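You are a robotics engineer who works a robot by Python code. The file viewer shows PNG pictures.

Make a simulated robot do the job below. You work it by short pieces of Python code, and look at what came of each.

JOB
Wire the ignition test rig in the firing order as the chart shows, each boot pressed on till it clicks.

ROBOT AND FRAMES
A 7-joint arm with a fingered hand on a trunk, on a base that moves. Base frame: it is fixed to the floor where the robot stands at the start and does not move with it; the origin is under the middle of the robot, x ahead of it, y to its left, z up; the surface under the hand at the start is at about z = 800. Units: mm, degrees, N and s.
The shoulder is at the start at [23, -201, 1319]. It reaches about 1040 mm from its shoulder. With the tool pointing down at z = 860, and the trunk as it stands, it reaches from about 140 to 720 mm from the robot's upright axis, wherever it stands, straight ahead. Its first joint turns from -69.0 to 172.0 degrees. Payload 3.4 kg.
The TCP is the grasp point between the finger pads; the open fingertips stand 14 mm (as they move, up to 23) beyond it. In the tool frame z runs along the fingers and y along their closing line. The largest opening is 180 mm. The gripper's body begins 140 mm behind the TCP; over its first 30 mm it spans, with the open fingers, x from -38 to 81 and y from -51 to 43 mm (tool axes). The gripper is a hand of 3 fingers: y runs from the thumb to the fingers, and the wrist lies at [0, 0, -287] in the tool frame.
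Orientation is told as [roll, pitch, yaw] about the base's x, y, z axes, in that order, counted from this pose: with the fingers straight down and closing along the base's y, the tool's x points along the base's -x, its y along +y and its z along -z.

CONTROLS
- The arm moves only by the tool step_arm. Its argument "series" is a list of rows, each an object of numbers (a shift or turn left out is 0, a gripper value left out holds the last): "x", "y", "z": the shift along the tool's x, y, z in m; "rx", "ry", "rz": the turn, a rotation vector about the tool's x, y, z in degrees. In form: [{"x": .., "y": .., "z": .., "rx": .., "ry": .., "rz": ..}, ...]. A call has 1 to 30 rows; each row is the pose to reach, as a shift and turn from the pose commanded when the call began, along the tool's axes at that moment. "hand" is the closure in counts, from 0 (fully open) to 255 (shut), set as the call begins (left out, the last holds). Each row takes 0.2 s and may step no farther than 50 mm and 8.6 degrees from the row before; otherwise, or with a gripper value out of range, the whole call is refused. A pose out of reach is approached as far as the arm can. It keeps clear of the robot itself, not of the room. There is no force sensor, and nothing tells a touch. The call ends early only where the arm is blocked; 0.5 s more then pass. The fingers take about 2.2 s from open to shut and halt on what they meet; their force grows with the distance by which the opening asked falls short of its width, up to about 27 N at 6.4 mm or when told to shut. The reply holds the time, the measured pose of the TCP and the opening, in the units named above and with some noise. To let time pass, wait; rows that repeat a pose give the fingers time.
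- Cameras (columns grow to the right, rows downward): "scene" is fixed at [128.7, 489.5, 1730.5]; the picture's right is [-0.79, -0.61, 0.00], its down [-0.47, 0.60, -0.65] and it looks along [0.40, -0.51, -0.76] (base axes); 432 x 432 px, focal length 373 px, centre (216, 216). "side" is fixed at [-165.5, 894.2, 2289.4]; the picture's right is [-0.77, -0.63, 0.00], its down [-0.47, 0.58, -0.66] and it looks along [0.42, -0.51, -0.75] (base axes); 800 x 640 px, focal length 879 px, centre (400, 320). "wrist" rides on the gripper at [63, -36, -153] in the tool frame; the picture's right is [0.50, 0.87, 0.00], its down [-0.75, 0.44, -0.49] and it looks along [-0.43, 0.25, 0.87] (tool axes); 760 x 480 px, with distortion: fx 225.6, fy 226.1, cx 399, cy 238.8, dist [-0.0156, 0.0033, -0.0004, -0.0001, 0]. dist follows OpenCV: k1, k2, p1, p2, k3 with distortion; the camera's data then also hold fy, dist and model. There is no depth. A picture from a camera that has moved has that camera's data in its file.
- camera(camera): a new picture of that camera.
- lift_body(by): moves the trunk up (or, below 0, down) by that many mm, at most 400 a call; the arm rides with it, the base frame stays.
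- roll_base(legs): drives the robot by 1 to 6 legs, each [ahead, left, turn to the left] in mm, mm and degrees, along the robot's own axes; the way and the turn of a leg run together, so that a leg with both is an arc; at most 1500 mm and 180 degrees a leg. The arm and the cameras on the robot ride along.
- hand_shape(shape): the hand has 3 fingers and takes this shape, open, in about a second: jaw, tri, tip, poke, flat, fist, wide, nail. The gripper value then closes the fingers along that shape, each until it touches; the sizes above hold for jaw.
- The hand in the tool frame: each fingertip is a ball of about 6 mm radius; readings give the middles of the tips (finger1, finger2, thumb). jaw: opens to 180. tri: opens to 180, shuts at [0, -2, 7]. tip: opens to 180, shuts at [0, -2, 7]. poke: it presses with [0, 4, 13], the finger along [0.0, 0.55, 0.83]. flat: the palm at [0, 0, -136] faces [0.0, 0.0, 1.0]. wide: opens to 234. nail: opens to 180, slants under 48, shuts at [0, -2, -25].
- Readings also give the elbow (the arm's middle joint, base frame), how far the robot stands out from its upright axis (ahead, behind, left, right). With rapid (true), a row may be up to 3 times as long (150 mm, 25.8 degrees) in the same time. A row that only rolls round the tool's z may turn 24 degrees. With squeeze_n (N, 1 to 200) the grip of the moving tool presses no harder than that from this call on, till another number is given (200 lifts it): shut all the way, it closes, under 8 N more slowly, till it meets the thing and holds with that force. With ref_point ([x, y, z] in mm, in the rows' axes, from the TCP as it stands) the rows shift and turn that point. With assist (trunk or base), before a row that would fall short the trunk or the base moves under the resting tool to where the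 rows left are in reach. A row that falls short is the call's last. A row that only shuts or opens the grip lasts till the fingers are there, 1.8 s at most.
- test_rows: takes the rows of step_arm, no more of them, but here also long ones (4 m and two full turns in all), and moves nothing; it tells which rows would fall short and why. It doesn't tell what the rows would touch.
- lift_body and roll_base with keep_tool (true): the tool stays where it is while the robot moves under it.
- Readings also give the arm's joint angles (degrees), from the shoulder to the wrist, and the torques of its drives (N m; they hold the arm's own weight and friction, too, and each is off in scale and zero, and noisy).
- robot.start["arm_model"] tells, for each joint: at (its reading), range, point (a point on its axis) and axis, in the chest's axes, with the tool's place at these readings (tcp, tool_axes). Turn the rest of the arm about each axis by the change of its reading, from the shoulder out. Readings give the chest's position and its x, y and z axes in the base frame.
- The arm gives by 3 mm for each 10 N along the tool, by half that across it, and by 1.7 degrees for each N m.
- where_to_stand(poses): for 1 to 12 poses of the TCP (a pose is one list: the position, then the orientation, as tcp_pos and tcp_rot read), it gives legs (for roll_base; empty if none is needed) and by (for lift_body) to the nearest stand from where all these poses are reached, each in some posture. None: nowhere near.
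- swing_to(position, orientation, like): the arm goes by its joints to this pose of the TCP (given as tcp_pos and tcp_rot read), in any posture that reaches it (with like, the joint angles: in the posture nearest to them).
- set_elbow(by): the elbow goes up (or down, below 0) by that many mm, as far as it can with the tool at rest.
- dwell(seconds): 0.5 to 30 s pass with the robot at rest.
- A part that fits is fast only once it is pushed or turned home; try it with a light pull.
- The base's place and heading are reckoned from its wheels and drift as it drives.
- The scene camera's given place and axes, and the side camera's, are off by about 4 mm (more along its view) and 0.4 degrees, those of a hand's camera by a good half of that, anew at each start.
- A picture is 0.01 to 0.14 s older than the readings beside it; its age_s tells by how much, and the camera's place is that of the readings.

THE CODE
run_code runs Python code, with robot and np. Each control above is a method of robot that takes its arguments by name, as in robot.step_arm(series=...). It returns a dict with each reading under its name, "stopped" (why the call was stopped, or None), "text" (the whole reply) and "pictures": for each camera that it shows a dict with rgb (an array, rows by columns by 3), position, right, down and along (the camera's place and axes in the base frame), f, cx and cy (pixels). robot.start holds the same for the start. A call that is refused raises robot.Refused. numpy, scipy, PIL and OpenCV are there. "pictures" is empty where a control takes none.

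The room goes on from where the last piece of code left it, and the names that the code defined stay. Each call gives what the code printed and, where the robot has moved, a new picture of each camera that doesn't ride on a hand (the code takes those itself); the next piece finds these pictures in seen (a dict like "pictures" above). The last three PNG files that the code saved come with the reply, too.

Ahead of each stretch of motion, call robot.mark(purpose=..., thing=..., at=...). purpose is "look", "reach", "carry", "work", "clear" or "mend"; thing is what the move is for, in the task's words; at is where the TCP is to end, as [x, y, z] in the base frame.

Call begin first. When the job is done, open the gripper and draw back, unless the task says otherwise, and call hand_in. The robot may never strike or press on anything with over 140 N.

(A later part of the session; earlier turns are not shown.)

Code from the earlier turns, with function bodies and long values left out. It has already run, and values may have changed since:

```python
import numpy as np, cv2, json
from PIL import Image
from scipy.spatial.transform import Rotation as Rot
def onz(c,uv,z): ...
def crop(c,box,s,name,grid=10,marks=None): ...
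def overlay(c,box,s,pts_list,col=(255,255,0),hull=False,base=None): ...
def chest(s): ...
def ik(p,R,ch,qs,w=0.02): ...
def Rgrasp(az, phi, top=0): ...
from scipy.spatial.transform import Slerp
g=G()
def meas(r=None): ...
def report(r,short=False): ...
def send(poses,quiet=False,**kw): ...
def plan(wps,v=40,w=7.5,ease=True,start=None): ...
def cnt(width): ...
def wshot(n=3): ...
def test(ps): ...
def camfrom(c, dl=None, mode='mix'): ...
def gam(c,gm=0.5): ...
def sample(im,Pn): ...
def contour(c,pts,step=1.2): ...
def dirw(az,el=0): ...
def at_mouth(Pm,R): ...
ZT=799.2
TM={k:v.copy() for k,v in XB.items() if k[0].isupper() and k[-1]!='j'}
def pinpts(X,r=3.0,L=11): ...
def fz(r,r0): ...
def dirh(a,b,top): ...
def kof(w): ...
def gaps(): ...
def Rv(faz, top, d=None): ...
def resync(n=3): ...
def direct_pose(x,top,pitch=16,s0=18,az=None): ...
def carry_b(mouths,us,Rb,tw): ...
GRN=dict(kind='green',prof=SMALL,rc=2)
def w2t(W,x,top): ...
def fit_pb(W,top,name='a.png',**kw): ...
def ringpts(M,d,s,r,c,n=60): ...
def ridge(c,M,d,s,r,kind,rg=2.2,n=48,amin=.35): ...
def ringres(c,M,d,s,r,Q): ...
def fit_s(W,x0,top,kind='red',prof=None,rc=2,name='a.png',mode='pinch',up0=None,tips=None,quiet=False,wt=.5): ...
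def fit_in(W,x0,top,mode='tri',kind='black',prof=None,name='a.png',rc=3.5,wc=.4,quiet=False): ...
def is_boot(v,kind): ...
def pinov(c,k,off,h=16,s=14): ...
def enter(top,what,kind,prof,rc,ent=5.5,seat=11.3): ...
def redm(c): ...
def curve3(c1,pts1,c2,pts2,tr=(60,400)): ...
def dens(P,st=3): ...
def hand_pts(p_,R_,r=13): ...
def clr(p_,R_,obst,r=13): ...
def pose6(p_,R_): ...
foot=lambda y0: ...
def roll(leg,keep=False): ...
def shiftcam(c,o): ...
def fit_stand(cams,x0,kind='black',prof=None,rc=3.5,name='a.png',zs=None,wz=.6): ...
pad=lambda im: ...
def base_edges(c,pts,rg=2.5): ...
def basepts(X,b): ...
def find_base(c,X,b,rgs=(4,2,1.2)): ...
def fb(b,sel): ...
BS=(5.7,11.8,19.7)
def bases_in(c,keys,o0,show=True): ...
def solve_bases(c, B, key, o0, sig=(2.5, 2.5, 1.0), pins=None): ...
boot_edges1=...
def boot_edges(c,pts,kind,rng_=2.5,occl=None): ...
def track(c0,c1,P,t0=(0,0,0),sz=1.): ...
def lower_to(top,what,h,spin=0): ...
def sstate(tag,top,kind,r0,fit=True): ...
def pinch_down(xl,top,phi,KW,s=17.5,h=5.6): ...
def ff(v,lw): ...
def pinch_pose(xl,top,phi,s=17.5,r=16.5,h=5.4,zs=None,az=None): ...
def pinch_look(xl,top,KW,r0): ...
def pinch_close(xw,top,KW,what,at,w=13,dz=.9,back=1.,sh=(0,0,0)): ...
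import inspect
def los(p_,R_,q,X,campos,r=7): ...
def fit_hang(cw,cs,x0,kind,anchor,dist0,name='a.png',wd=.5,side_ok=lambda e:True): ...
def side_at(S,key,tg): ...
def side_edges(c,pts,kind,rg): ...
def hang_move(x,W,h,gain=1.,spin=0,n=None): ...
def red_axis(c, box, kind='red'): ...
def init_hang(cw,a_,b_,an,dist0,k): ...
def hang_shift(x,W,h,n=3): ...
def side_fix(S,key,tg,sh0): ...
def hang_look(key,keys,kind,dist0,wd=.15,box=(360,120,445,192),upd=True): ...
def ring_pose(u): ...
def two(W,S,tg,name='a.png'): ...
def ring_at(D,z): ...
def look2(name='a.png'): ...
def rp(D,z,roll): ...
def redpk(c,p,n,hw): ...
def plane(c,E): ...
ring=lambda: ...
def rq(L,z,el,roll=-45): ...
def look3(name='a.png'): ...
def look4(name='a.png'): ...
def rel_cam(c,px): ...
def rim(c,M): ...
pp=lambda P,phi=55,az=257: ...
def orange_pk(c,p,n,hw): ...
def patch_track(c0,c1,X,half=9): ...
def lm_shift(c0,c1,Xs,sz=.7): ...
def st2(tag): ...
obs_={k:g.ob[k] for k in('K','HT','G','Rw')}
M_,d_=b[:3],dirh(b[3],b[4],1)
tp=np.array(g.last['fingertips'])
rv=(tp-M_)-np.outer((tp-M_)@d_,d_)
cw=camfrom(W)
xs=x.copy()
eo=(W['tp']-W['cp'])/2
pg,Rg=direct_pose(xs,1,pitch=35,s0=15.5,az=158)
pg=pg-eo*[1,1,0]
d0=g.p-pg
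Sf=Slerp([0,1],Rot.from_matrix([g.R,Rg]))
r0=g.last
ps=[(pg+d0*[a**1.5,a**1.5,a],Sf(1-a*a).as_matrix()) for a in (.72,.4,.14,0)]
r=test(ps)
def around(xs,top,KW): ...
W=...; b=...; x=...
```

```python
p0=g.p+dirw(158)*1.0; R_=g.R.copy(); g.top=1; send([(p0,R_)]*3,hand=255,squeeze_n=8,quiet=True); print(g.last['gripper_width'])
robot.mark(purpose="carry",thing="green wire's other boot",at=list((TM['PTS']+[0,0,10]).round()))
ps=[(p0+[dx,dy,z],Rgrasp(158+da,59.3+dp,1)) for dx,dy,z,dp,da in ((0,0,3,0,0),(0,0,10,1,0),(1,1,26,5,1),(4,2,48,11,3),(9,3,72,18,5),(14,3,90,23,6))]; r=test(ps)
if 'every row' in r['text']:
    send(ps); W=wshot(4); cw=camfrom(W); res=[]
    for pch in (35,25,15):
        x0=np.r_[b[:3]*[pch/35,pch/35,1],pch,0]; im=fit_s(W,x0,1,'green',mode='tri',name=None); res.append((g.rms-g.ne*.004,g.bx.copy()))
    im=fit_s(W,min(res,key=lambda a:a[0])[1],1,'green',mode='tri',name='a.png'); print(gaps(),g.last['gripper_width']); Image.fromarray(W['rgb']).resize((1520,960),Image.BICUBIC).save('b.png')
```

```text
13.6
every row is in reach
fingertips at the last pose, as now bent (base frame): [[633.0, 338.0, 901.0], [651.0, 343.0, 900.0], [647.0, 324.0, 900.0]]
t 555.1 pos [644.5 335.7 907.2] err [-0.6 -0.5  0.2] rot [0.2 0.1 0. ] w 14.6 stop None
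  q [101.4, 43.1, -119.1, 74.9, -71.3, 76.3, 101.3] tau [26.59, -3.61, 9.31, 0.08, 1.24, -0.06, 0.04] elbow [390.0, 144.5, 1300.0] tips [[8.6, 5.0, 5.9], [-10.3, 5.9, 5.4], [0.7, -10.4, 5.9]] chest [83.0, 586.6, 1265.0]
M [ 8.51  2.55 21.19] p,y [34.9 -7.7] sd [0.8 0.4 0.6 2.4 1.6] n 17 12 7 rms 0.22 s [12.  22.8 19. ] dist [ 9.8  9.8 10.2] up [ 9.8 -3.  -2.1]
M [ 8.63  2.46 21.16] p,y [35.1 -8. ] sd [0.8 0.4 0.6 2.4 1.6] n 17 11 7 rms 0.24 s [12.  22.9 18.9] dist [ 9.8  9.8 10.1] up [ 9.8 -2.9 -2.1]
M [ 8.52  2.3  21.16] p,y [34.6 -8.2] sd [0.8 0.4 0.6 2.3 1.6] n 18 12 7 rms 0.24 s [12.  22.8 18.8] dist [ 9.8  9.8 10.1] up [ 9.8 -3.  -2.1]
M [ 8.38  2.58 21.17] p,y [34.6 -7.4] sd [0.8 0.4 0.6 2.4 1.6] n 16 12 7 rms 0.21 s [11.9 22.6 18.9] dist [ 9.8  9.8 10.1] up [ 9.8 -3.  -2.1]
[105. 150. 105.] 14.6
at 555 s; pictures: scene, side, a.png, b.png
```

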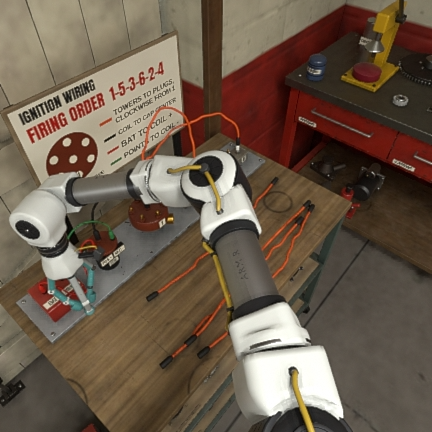

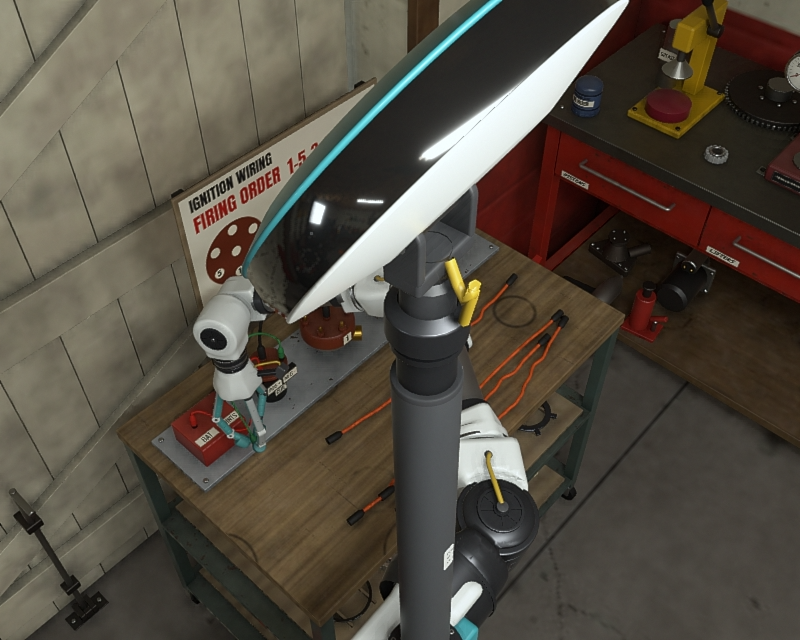

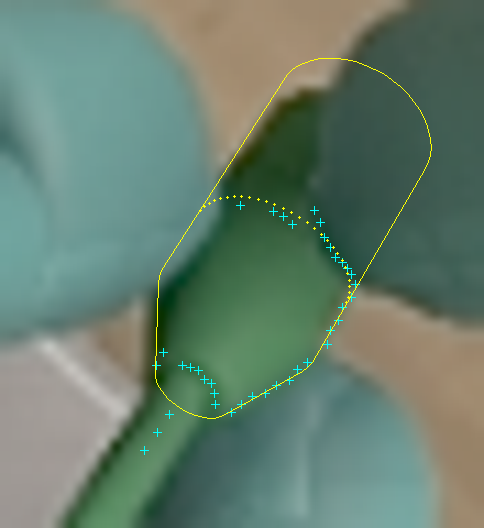

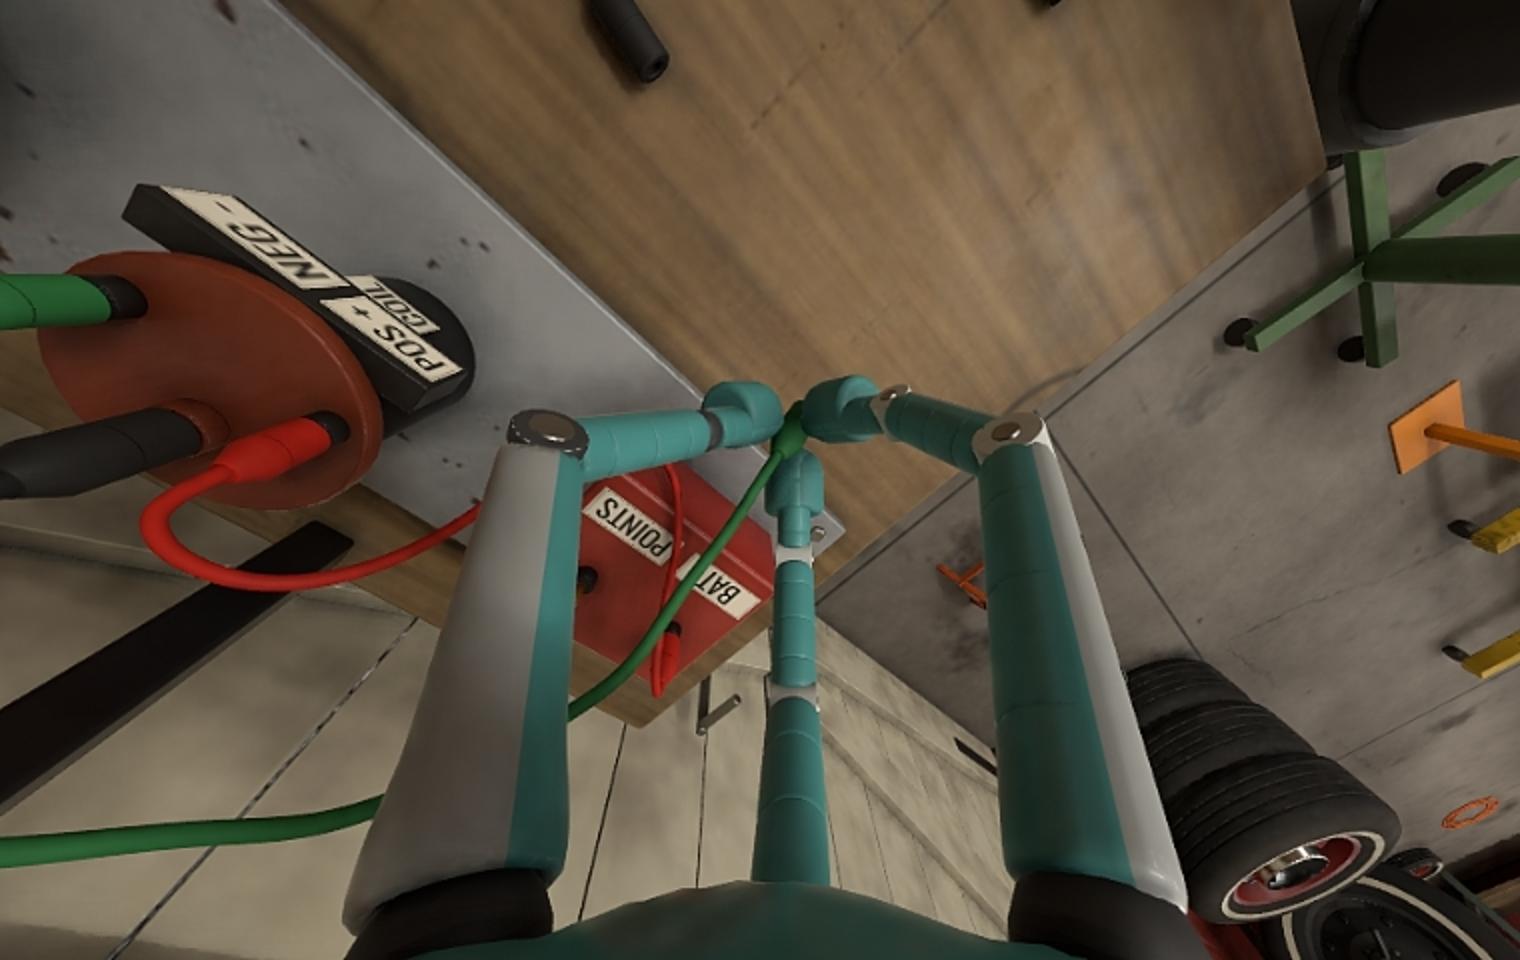

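```python
print(W['rgb'][198:210,393:404].reshape(12,-1))
```

```text
[[118  92  64 119  93  64 119  93  64 121  95  67 123  97  69 124  99  70 126 102  74 123 100  73 120 103  80  79  73  55  31  36  24]
 [121  95  66 119  93  65 119  93  65 120  96  67 123 100  72 125 105  78 126 108  82 126 113  88 109 101  81  51  54  39  24  35  24]
 [123  97  68 120  94  66 120  97  68 122 101  74 107  93  66  88  79  55  37  34  11  34  35  14  35  41  24  28  39  27  24  39  30]
 [126 100  71 123  99  69 123 103  75 100  88  62  38  35  11  18  23   2  13  23   3  15  28  10  22  36  22  24  40  30  21  39  31]
 [125 101  71 127 105  76 111  98  71  52  50  26  17  24   3  15  29   8  15  31  12  13  31  14  21  39  26  23  41  32  20  38  31]
 [126 104  75 125 108  81  71  65  41  18  23   2  14  27   7  13  30  10  13  31  13  14  32  16  23  41  29  20  38  30  20  38  31]
 [128 110  82  95  85  60  31  34  12  15  27   7  13  29  10  12  30  11  12  30  12  12  30  15  22  41  30  20  38  31  20  38  32]
 [112 103  78  34  35  13  12  22   2  13  28  10  12  29  11  11  28  10  10  28  10  10  29  14  21  39  29  19  38  30  19  37  31]
 [ 36  37  16  11  19   0   9  23   5  11  28  10  11  29  10  11  29  10   9  26   9   9  27  13  19  37  27  17  36  29  18  37  31]
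 [  8  19   1  10  25   7   9  27   9   8  26   8   7  25   7  11  28  11   8  26   9  14  32  19  21  39  30  18  36  29  18  37  29]
 [  7  24   7  11  29  11   9  28  10   9  27   9   8  27   9   8  26   9   7  26  10  25  44  32  19  37  29  16  34  27  17  36  29]
 [  7  28  11  11  31  13  10  30  11   9  30  11  10  31  12  10  31  12  11  30  15  15  34  23  17  35  28  15  33  27  17  35  29]]
at 555 s; pictures: none, as the robot has not moved
```

```python
if 'boot_edges1o' not in globals(): boot_edges1o=boot_edges1
def boot_edges1(c,pts,kind,rng_=2.5,occl=None):
    E=boot_edges1o(c,pts,kind,rng_,occl)
    if kind!='green' or 'dist' not in c: return E
    E=E.reshape(-1,2); im=c['rgb'].astype(np.float32); Pn,Nn=contour(c,pts); t=np.arange(-rng_-2,rng_+2.01,.25); V=sample(im,Pn[:,None]+t[None,:,None]*Nn[:,None]); out=[]
    for p,n,v in zip(Pn,Nn,V):
        y=v@[.3,.59,.11]; gc=y[4:]-y[:-4]; tt=t[2:-2]; k=np.argmax(gc*(np.abs(tt)<=rng_))
        if gc[k]<12 or abs(tt[k])>=rng_-.1: continue
        vi=sample(im,(p+n*(tt[k]-1.5))[None])[0]; vo=sample(im,(p+n*(tt[k]+1.5))[None])[0]
        if not(vi.sum()<100 and vi[1]>1.2*vi[0] and vi[2]<.6*vi[1]) or vo[1]>vo[0]+2: continue
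        sl=slice(max(k-3,0),k+4); w=np.clip(gc[sl]-gc[k]*.6,0,None); e=p+n*(w@tt[sl]/w.sum())
        if occl is not None and occl(e,False): continue
        out.append(e)
    if not out: return E
    out=np.array(out); keep=[e for e in E if np.linalg.norm(out-e,axis=1).min()>1.3]
    return np.vstack([out]+keep)
for x0 in (np.array([6,2,18.5,27,-6.]),np.array([4,1.5,18,20,-6.])):
    im=fit_s(W,x0,1,'green',mode='tri',name='a.png'); print(gaps())
```

```text
M [ 5.43  2.83 21.05] p,y [28.2 -1.5] sd [0.2 0.1 0.5 0.7 0.4] n 31 8 6 rms 0.19 s [11.5 19.8 18.2] dist [10.5 10.5  9.8] up [10.5 -3.2 -2.3]
[108. 149. 103.]
M [ 5.44  2.84 21.07] p,y [28.2 -1.4] sd [0.3 0.1 0.5 0.8 0.4] n 31 8 6 rms 0.19 s [11.6 19.8 18.2] dist [10.5 10.6  9.8] up [10.5 -3.3 -2.3]
[108. 149. 103.]
at 555 s; pictures: a.png
```

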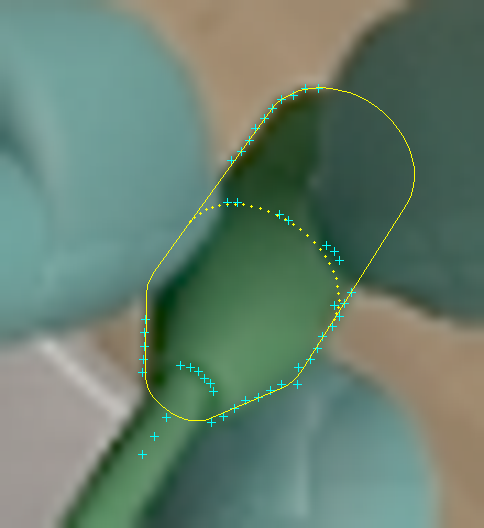

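```python
tg=TM['PTS']+[1,-4.8,-.5]; qn=np.array(g.last['joint angles']); ch=chest(g.last); g.ob['BAT']=(dens(np.array([TM['BAT']+[2,-4,-10],TM['BAT']+[2,-4,16]])),6)
for fa in (165,180,195,210):
    Rn=Rv(fa,1); pe=tg-[0,0,14]-Rn@g.M; q,e=ik(pe,Rn,ch,qn); print(fa,pe.round(),q.round(),round(e,1),clr(pe,Rn,{k:g.ob[k] for k in('K','Rw','BAT')},12),hand_pts(pe,Rn,12)[:,2].min().round())
g.tgt=tg; Rn=Rv(190,1); Ra=g.R.copy(); mo=g.p+Ra@g.M; tw=np.degrees(Rot.from_matrix(Ra.T@Rn).as_rotvec()[2]); T=tg+[-10,0,26]
ps=plan(carry_b([mo+[30,-3,25],np.array([720,322,925.]),T],[.35,.8,1],Rn,tw),18,5); print(tw,[min(v[0] for v in clr(*a,{k:g.ob[k] for k in('K','Rw','BAT')},11).values()) for a in ps]); r=test(ps+[at_mouth(tg-[0,0,24],Rn)])
if 'every row' in r['text']:
    send(ps); W=wshot(5); cw=camfrom(W); i2=fit_s(W,g.bx,1,'green',mode='tri',name=None); print(gaps()); B,ims=bases_in(cw,['PTS'],tg-TM['PTS']); Image.fromarray(W['rgb']).resize((1520,960),Image.BICUBIC).save('b.png')
    Image.fromarray(np.hstack([i2]+[np.pad(i,((0,528-256),(0,0),(0,0))) for i in ims])).save('a.png')
```

```text
165 [769. 319. 895.] [ 101.   44. -119.   84. -106.   52.  123.] 0.0 {'K': (76.5, 't'), 'Rw': (2.5, '1'), 'BAT': (16.9, '2')} 883.0
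180 [769. 318. 895.] [ 100.   48. -119.   83.  -99.   45.  100.] 0.0 {'K': (69.3, 't'), 'Rw': (11.6, '2'), 'BAT': (14.7, '2')} 883.0
195 [769. 317. 895.] [  97.   52. -116.   80.  -87.   41.   72.] 0.0 {'K': (67.5, 't'), 'Rw': (8.0, '2'), 'BAT': (15.5, '2')} 883.0
210 [770. 316. 895.] [  91.   53. -109.   74.  -76.   44.   44.] 0.0 {'K': (69.0, 't'), 'Rw': (6.2, '2'), 'BAT': (18.8, '2')} 883.0
-26.493769856288484 [57.2, 57.8, 57.2, 55.1, 52.1, 48.5, 44.6, 40.3, 34.4, 28.4, 26.1, 25.7]
every row is in reach
fingertips at the last pose, as now bent (base frame): [[763.0, 315.0, 874.0], [775.0, 328.0, 881.0], [778.0, 308.0, 881.0]]
t 558.1 pos [757.6 316.7 933.1] err [-1.7 -0.8 -1.6] rot [-0.1 -0.2  0.1] w 12.8 stop None
  q [101.9, 53.3, -115.3, 85.9, -93.1, 46.8, 84.1] tau [24.26, -3.61, 9.56, 0.87, 0.88, -0.45, 0.11] elbow [341.6, 97.0, 1294.6] tips [[9.2, 4.4, 6.4], [-10.0, 5.2, 7.7], [0.7, -10.4, 5.9]] chest [82.0, 586.2, 1266.5]
M [ 7.91  1.25 21.38] p,y [31.7 -9.4] sd [0.7 0.2 0.5 2.1 1.4] n 26 7 7 rms 0.14 s [11.5 20.5 18.2] dist [10.2 10.1  9.8] up [10.2 -4.3 -2.1]
[114. 142. 104.]
  PTS [-0.36  1.28] 37;
at 558 s; pictures: scene, side, b.png, a.png
```

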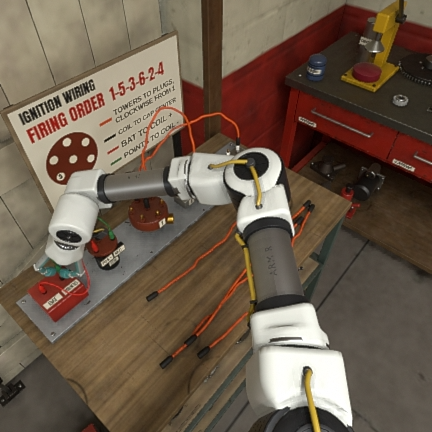

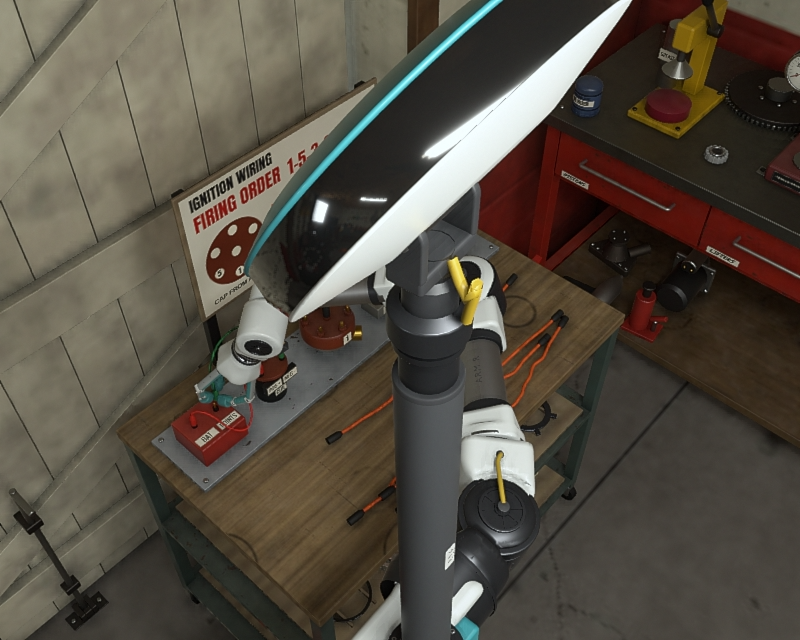

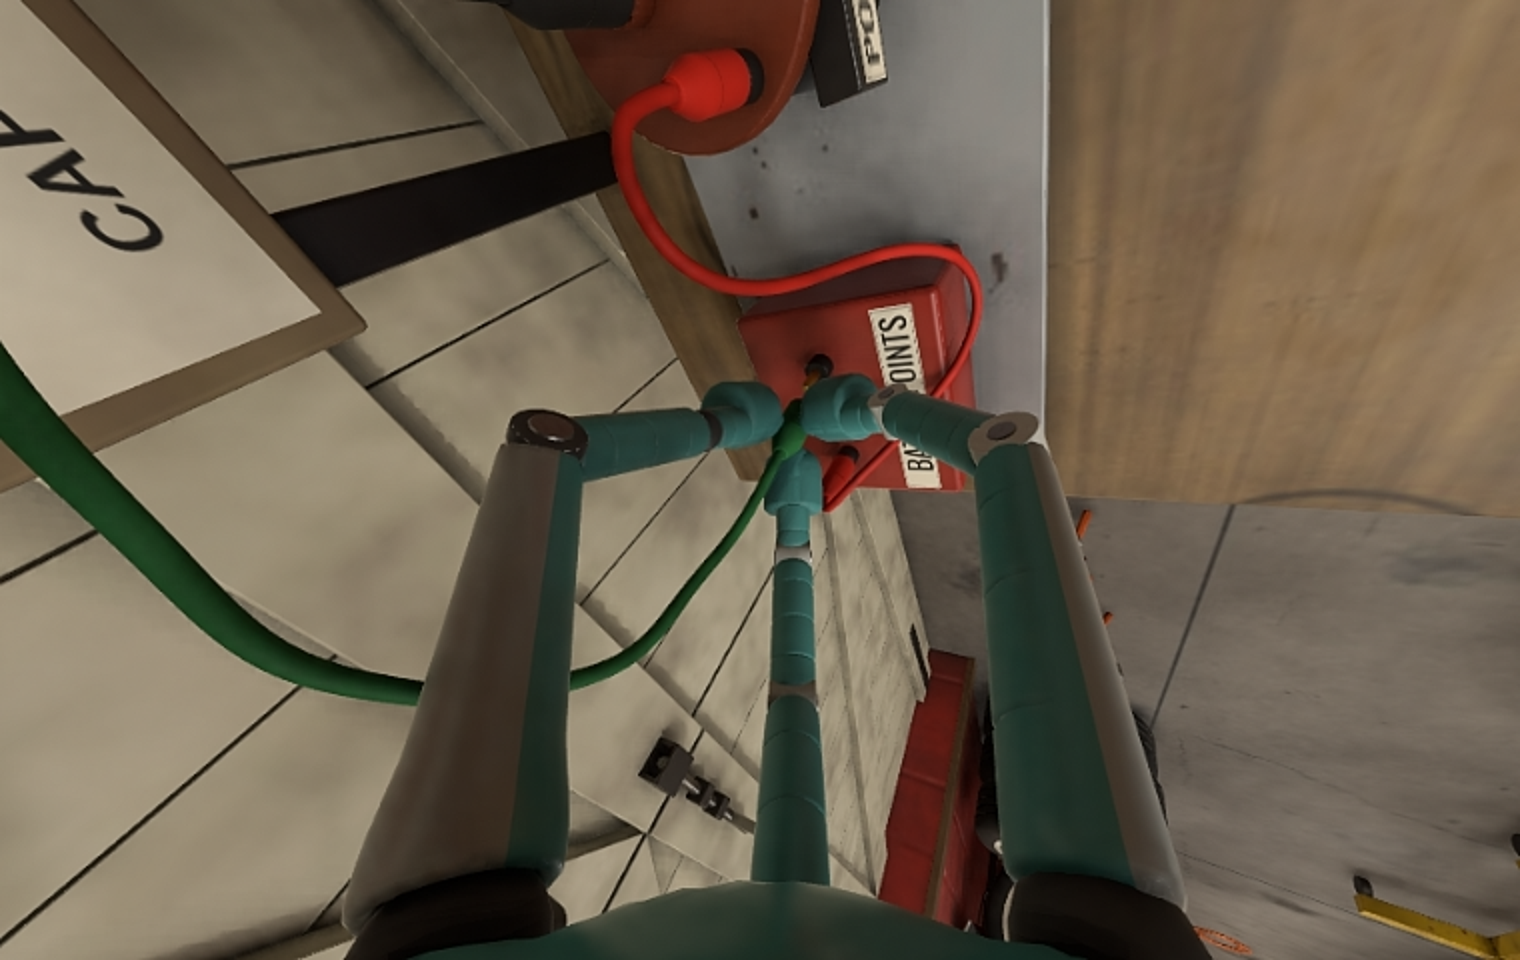

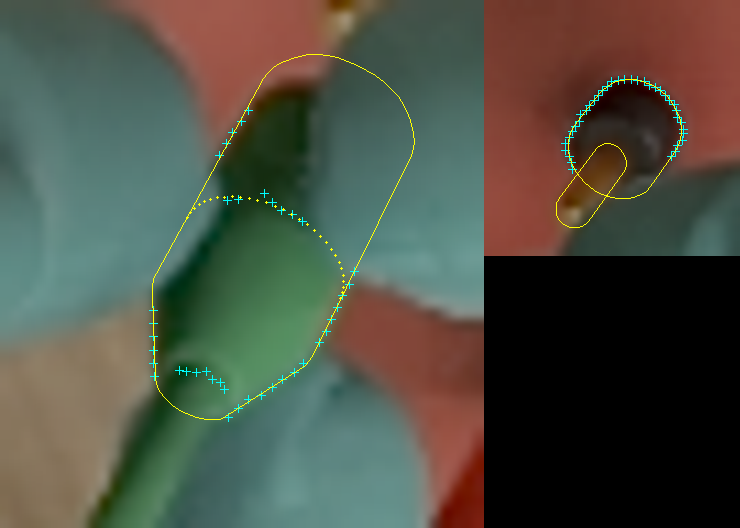

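```python
src=inspect.getsource(boot_edges1).replace("if not(vi.sum()<100 and vi[1]>1.2*vi[0] and vi[2]<.6*vi[1]) or vo[1]>vo[0]+2: continue","v3=sample(im,(p+n*(tt[k]-2.6))[None])[0]\n        if not(vi.sum()<100 and v3[1]>1.1*v3[0] and vi[2]<.62*vi[1]) or vo[1]>vo[0]+2: continue").replace("gc[k]<12","gc[k]<9")
exec(src); g.src_be1=src
im=fit_s(W,np.array([5.4,2.8,21,28,-1.5]),1,'green',mode='tri',name='a.png'); print(gaps())
o,hd=solve_bases(cw,B,'PTS',tg-TM['PTS'],sig=(2,2,.5)); g.tgt=TM['PTS']+o; g.mo=(W['tp']+W['cp'])/2+W['tR']@g.M; print(o.round(2),(g.mo-g.tgt).round(2),(W['tR']@g.d).round(3))
```

```text
M [ 5.4  1.5 21.9] p,y [25.  -4.7] sd [0.2 0.1 0.5 0.7 0.4] n 31 6 7 rms 0.21 s [12.  18.6 18. ] dist [10.9 10.4  9.8] up [10.8 -4.4 -2.3]
[117. 141. 102.]
[ 1.78 -3.67 -0.4 ] [-10.37  -2.48  24.7 ] [ 0.068 -0.048 -0.996]
at 558 s; pictures: a.png
```

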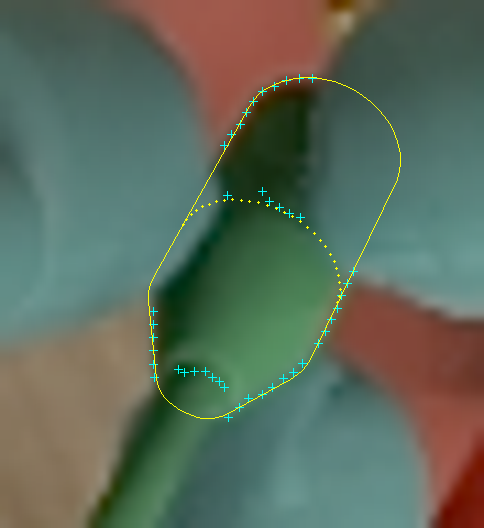

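```python
g.c0=cw; g.tg0=g.tgt.copy(); LM=[onz(cw,(447,163),868),onz(cw,(443,185),868),onz(cw,(461,230),868),onz(cw,(372,162),868),onz(cw,(466,147),866),TM['CP']+o+[0,0,-12]]
lower_to(1,"green wire's other boot",6.5); report(g.last)
W=wshot(5); cw=camfrom(W); i2=fit_s(W,g.bx,1,'green',mode='tri',name=None); t1=g.tg0+lm_shift(g.c0,cw,LM); B,ims=bases_in(cw,['PTS'],t1-TM['PTS']); g.tgt=t1
if 'PTS' in B and len(B['PTS'][1])>14: o,hd=solve_bases(cw,B,'PTS',t1-TM['PTS'],sig=(1,1,.3)); g.tgt=TM['PTS']+o
g.mo=(W['tp']+W['cp'])/2+W['tR']@g.M; print((g.tgt-t1).round(2),(g.mo-g.tgt).round(2),(W['tR']@g.d).round(3),gaps())
box=(380,178,424,226); Image.fromarray(np.hstack([i2,overlay(cw,box,11,[basepts(g.tgt,BS),pinpts(g.tgt,2.1,11)],hull=True,base=crop(gam(W,.6),box,11,None,grid=0))])).save('a.png')
```

```text
t 559.1 pos [772.2 318.3 917.4] err [ 1.1 -0.6  0.7] rot [-0.2  0.  -0. ] w 12.6 stop None
  q [98.0, 50.7, -113.4, 78.3, -84.9, 47.8, 76.5] tau [24.66, -2.9, 9.79, 0.76, 1.01, -0.46, 0.08] elbow [354.3, 105.9, 1281.3] tips [[9.2, 4.4, 6.4], [-10.0, 5.2, 7.7], [0.7, -10.4, 5.9]] chest [82.3, 586.1, 1266.5]
M [ 5.31  1.37 21.83] p,y [24.5 -4.9] sd [0.2 0.1 0.5 0.8 0.5] n 31 7 7 rms 0.25 s [12.  18.4 17.8] dist [10.8 10.4  9.7] up [10.8 -4.5 -2.4]
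landmarks 6 [-0.16 -0.36  0.54] [0.14 0.42 0.29 0.25 0.15 0.04] 11.6
  PTS [0.07 0.05] 35;
[-0.04  0.05  0.01] [1.64 0.26 7.14] [ 0.009 -0.005 -1.   ] [117. 140. 102.]
at 559 s; pictures: scene, side, a.png
```

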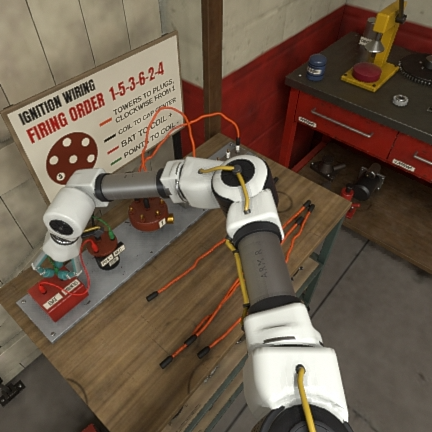

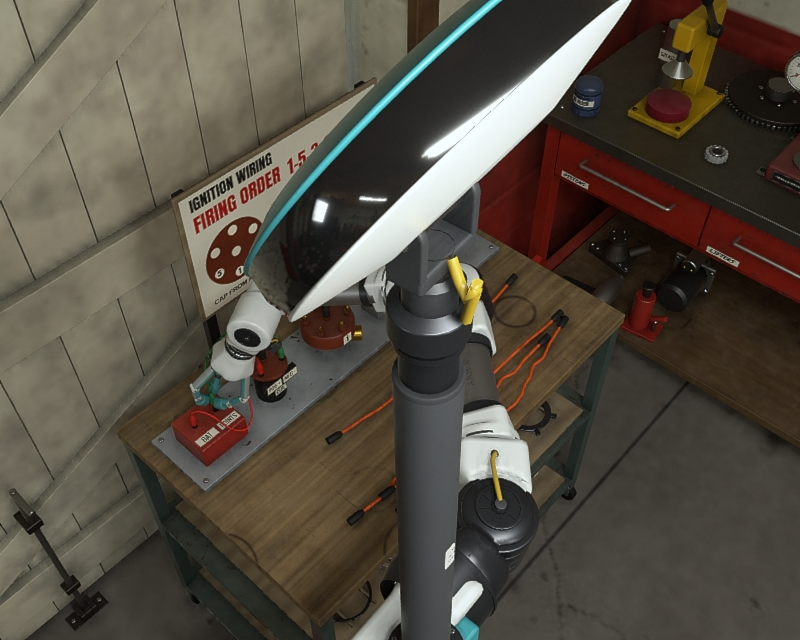

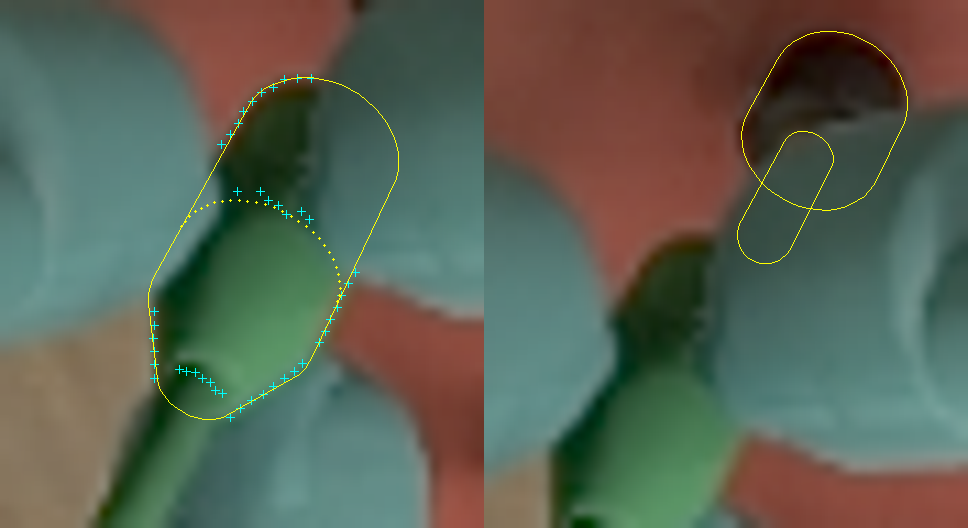

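```python
R_=g.R.copy(); g.RA=R_; g.pA=g.p+(g.tgt-g.mo)*[1.15,1,1]; robot.mark(purpose="work",thing="green wire's other boot",at=list((g.pA-[0,0,11]).round()))
send([(g.pA+[0,0,z],R_) for z in (5.6,4.4,3.6)],quiet=True); g.r0=g.last
send([(g.pA-[0,0,z],R_) for z in (-1.5,.8,3,5.5)]); print('F',fz(g.last,g.r0).round(1)); W=st2('in'); box=(380,182,424,230); Image.fromarray(crop(gam(W,.55),box,16,None)).save('b.png')
```

```text
t 561.4 pos [768.  317.1 906.5] err [-1.2 -1.6  2.4] rot [-0.2 -0.2  0. ] w 14.7 stop None
  q [98.7, 50.6, -115.6, 78.7, -84.4, 46.0, 76.7] tau [20.8, -4.06, 7.95, 0.72, 0.89, -0.11, 0.07] elbow [358.0, 108.6, 1282.6] tips [[8.4, 3.8, 5.8], [-10.7, 4.1, 6.0], [0.7, -10.4, 5.9]] chest [82.3, 586.4, 1262.5]
F [-1.  -0.7  5. ]
M [ 4.91  1.16 20.64] p,y [24.7 -4.8] sd [0.3 0.1 0.5 0.9 0.5] n 28 6 4 rms 0.24 s [11.7 19.1 16.6] dist [10.1 10.   9.6] up [10.1 -4.8 -2.4]
landmarks 5 [-0.44  0.05 -1.77] [0.17 0.31 0.49 0.15 0.02] 27.0
in mouth [-1.2 -0.9 -1. ] err [-1.2 -1.6  2.4] w 14.7
at 561 s; pictures: scene, side, a.png, b.png
```

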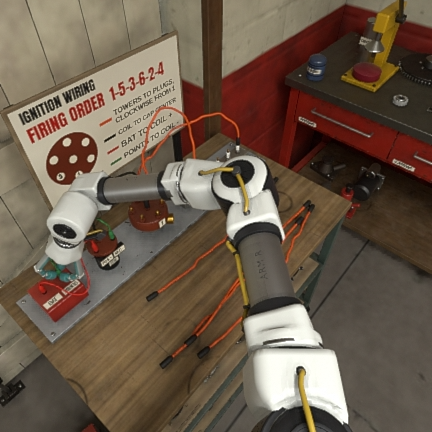

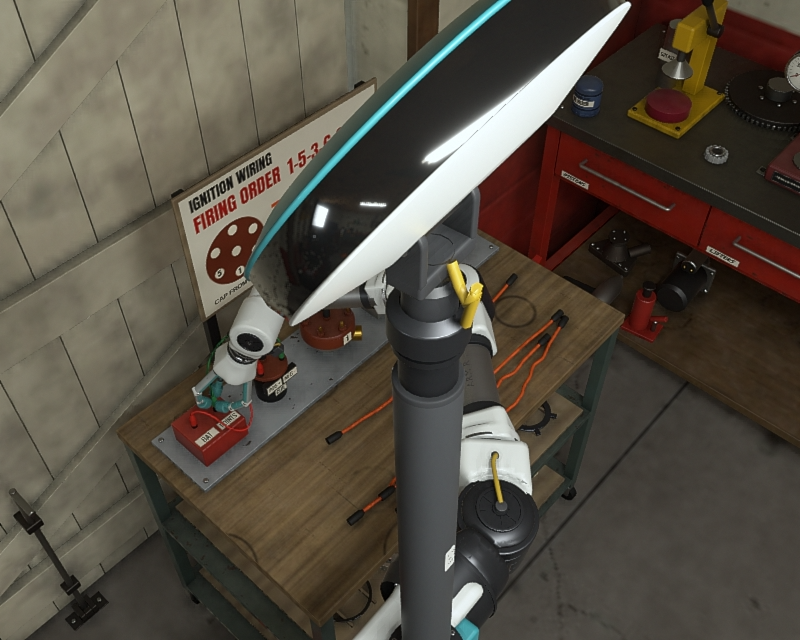

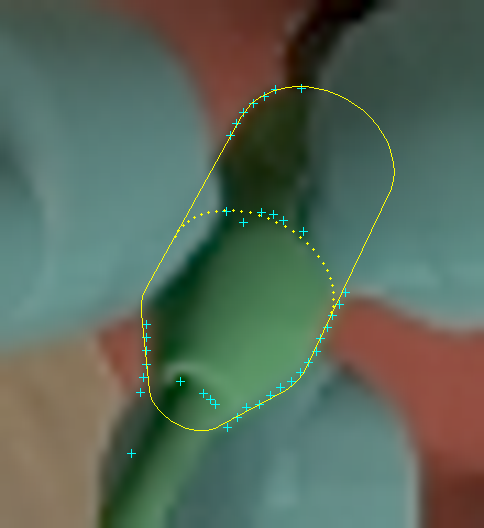

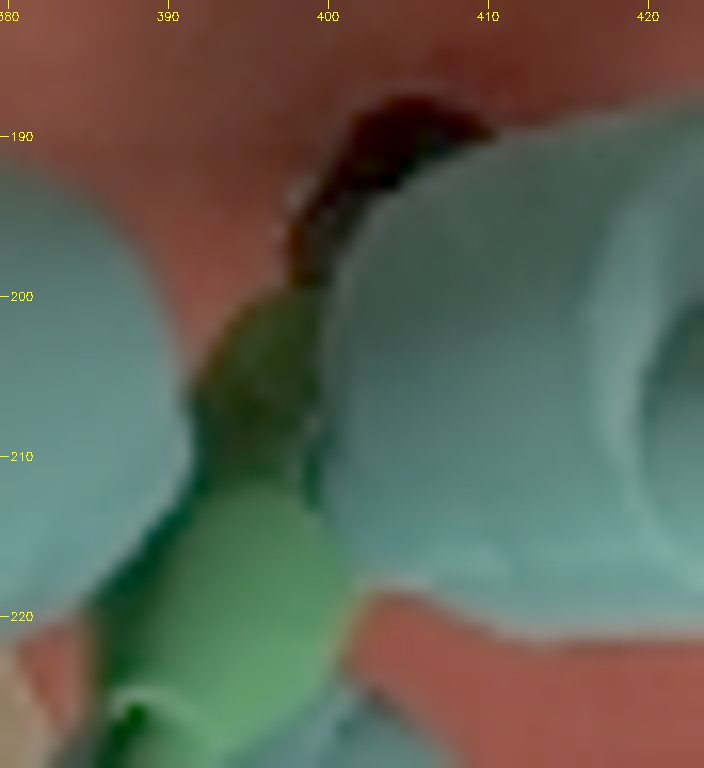

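```python
g.pA=g.pA+[.9,.7,0]; send([(g.pA-[0,0,z],R_) for z in (7.5,9.5)],quiet=True); print('F',fz(g.last,g.r0).round(1))
send([(g.pA-[0,0,z],R_) for z in (10.5,13.5,17,20.5,23.5)],hand=255,squeeze_n=20); print('F',fz(g.last,g.r0).round(1)); W=st2('home'); Image.fromarray(crop(gam(W,.55),box,16,None)).save('b.png')
```

```text
F [-2.5 -1.3  7.1]
t 563.6 pos [768.6 317.  894.6] err [-1.5 -2.4  8.5] rot [-0.2 -0.3 -0. ] w 16.0 stop None
  q [97.1, 50.2, -115.5, 77.6, -84.4, 44.7, 76.3] tau [14.55, -5.63, 4.83, 0.54, 0.13, -0.19, 0.06] elbow [358.6, 111.9, 1274.2] tips [[5.9, 4.3, 4.4], [-7.6, 5.1, 5.5], [-0.8, -10.3, 5.0]] chest [79.2, 587.2, 1262.6]
F [-6.8 -2.5 16.6]
M [ 1.4   1.64 16.91] p,y [17.7  3.9] sd [0.6 0.5 0.8 2.1 1.3] n 14 6 4 rms 0.24 s [10.3 12.2 14.3] dist [8.8 8.7 9.1] up [ 8.8 -2.3 -3.9]
landmarks 5 [ 0.82  0.25 -4.39] [0.49 0.4  0.43 0.14 0.05] 12.9
home mouth [-1.   1.2 -8.6] err [-1.5 -2.4  8.5] w 16.0
at 564 s; pictures: scene, side, a.png, b.png
```

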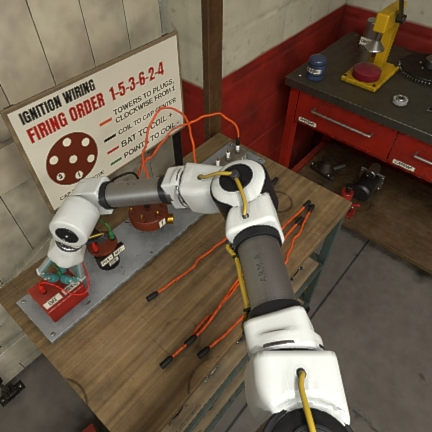

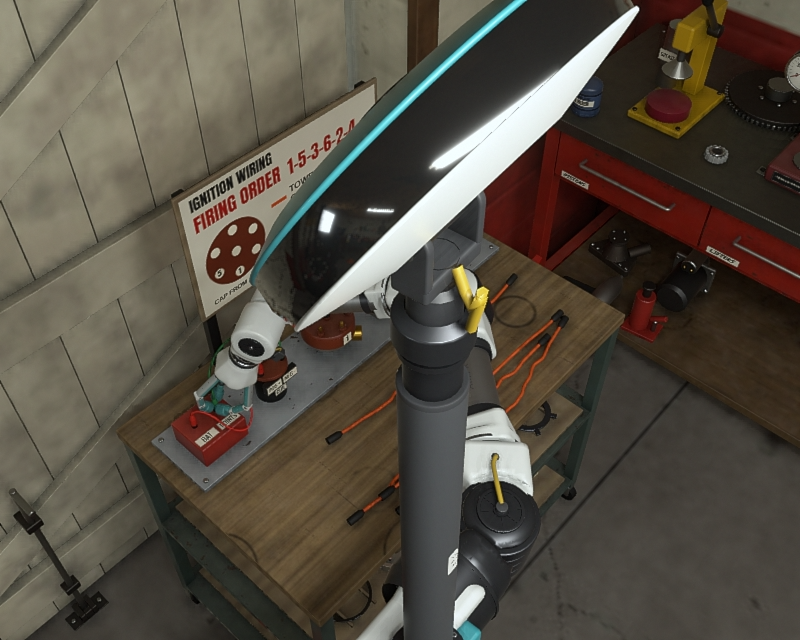

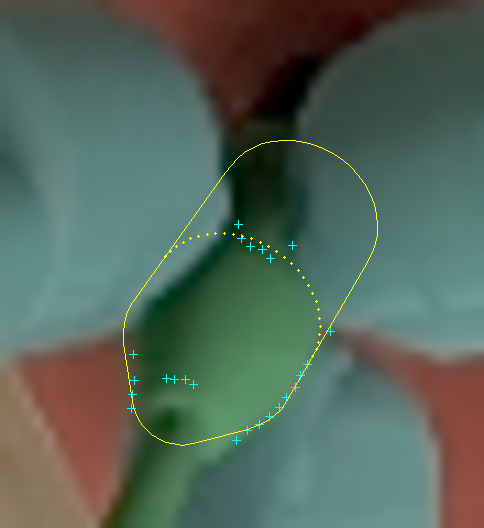

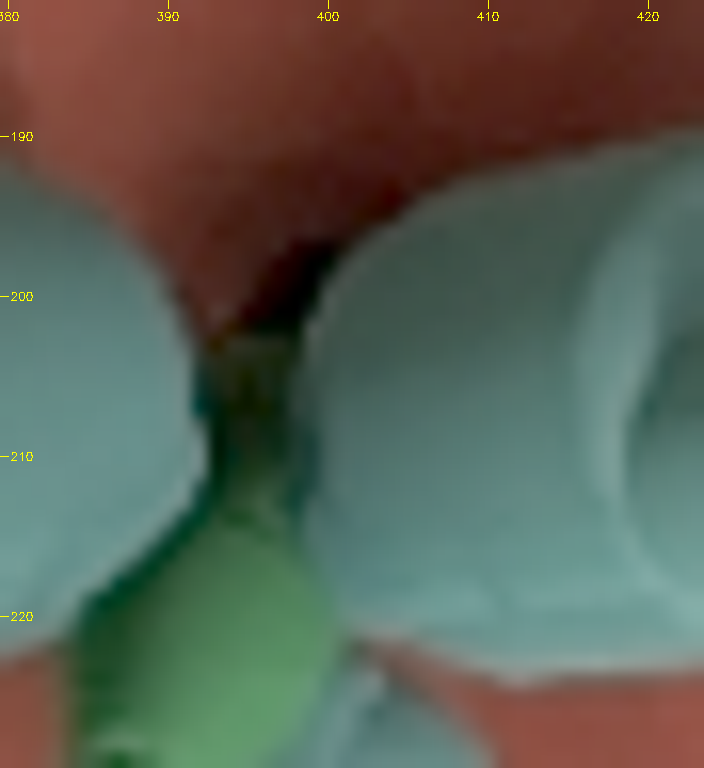

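```python
import inspect
R_=g.RA
pn=np.r_[g.p[:2],894.8]
robot.mark(purpose="work",thing="green POINTS wire boot: light pull check",at=list(np.round(pn+[0,0,5])))
send([(pn-[0,0,4],R_),(pn,R_),(pn+[0,0,2.6],R_),(pn+[0,0,5],R_)],quiet=True)
print(fz(g.last,g.r0).round(1), meas()[0].round(1))
W=st2('pull')
g.pn=pn
```

```text
[-0.  -0.  -4.9] [769.3 317.  896.4]
M [ 8.48 -0.08 17.47] p,y [ 33.2 -13. ] sd [0.9 0.6 0.6 2.8 1.8] n 17 6 7 rms 0.18 s [ 9.8 18.  16.2] dist [9.  9.1 9.1] up [ 8.7 -2.3 -4.2]
landmarks 5 [0.73 0.22 1.49] [0.31 0.4  0.44 0.15 0.04] 22.2
pull mouth [-4.4 -4.4 -9.9] err [-0.8 -2.4 -3.4] w 15.2
at 565 s; pictures: scene, side, a.png
```

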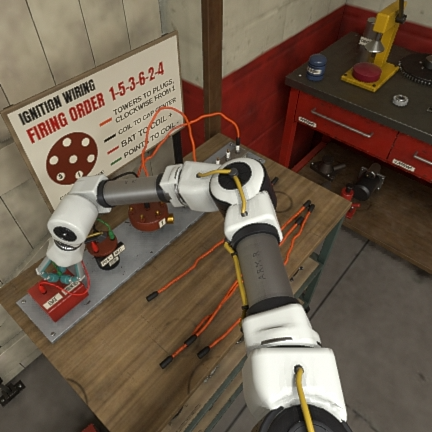

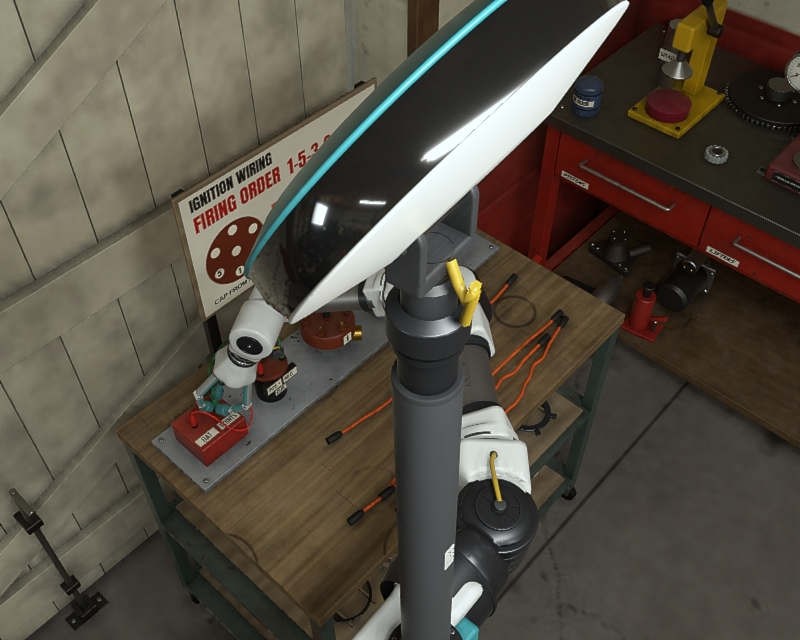

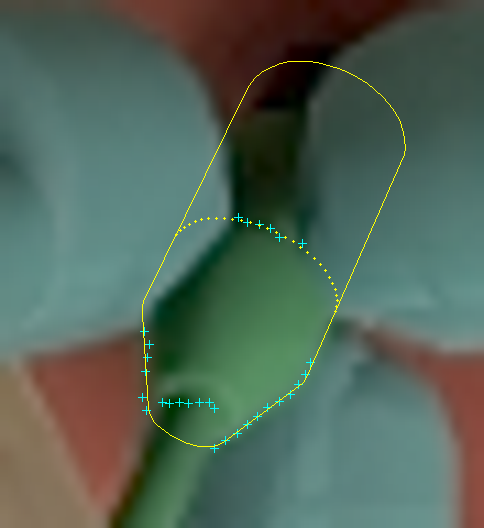

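```python
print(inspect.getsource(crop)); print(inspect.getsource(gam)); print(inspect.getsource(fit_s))
W=wshot(6)
print(W.keys())
im=W['rgb']
c=gam(im[180:230,280:340]) if False else im[170:240,270:350]
print(im.shape)
Image.fromarray(cv2.resize(gam(im[150:270,330:450].astype(np.uint8)),None,fx=8,fy=8,interpolation=cv2.INTER_CUBIC)).save('a.png')
```

```text
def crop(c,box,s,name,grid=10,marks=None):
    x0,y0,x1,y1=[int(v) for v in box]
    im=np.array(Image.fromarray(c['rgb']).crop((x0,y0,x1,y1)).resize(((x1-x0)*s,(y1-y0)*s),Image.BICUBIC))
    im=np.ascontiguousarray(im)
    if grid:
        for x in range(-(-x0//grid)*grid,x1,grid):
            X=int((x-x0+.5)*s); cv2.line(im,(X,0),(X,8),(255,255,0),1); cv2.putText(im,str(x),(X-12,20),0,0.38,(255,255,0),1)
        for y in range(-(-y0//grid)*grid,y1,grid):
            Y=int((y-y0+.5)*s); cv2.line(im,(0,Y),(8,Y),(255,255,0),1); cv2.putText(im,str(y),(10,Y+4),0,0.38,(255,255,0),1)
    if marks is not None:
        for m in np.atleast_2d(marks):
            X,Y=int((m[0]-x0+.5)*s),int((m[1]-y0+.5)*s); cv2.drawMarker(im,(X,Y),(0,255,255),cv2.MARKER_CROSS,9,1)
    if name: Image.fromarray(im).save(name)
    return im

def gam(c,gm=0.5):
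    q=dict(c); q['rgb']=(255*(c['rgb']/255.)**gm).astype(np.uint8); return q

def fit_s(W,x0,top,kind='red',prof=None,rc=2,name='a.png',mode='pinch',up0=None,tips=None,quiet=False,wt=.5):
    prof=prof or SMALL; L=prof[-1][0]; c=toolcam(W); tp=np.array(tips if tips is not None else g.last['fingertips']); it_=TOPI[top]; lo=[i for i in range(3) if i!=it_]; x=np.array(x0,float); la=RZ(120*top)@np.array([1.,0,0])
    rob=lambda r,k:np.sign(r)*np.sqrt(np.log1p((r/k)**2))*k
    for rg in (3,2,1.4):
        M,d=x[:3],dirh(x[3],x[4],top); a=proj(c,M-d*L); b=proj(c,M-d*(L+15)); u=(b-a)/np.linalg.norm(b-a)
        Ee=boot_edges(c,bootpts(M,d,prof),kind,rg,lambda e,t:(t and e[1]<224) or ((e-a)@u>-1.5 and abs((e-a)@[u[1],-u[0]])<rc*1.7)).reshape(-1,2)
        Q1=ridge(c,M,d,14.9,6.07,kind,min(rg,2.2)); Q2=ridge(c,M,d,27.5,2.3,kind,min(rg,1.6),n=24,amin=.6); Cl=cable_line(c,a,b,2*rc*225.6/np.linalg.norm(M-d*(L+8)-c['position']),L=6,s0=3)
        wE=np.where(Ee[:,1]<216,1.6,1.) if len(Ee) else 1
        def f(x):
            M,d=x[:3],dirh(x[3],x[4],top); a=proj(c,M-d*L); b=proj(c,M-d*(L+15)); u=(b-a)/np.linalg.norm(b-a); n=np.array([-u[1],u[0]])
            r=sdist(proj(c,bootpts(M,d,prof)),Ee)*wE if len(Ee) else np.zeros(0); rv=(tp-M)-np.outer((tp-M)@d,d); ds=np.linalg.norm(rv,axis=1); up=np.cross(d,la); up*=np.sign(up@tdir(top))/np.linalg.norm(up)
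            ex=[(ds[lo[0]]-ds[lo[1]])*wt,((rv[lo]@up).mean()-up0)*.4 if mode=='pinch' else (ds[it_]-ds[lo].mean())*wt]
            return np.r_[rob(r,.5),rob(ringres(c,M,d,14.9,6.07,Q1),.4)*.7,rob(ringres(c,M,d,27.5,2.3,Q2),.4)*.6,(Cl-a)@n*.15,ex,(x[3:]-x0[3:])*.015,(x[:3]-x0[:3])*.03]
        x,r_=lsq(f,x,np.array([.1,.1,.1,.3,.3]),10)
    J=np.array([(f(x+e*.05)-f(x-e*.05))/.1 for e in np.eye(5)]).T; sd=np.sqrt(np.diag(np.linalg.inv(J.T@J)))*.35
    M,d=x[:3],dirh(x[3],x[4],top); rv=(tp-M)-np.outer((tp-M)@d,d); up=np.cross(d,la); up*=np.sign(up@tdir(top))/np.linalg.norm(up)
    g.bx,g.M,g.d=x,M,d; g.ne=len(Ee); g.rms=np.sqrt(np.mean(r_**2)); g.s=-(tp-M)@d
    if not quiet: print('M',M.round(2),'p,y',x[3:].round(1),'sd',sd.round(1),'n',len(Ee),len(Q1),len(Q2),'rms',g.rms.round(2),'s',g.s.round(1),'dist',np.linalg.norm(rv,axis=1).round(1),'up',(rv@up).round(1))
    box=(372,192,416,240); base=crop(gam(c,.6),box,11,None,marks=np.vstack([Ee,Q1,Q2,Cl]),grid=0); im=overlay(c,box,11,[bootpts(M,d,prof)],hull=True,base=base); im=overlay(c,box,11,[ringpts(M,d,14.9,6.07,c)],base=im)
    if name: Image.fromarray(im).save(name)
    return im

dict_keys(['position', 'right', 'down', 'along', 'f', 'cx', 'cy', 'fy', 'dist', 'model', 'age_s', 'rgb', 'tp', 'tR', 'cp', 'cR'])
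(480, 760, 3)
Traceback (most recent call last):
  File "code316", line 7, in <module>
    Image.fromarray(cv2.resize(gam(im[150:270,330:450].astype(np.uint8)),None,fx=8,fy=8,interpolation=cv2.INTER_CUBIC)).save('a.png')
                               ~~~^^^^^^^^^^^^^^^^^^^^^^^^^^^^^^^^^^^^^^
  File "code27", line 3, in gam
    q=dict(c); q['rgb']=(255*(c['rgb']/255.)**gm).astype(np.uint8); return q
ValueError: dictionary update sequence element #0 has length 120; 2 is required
at 565 s; pictures: none, as the robot has not moved
```

```python
crop(gam(W,.5),(365,175,435,245),12,'a.png',grid=5);
print(W['rgb'][188:208,396:402].mean(1).round(0).astype(int).tolist())
```

```text
[[39, 11, 6], [38, 11, 7], [34, 9, 6], [29, 7, 4], [23, 4, 2], [21, 4, 2], [19, 4, 3], [17, 4, 3], [10, 2, 1], [7, 2, 1], [5, 2, 1], [5, 4, 3], [6, 7, 6], [8, 11, 9], [11, 16, 10], [10, 16, 10], [9, 16, 10], [9, 17, 10], [9, 17, 11], [8, 18, 12]]
at 565 s; pictures: a.png
```

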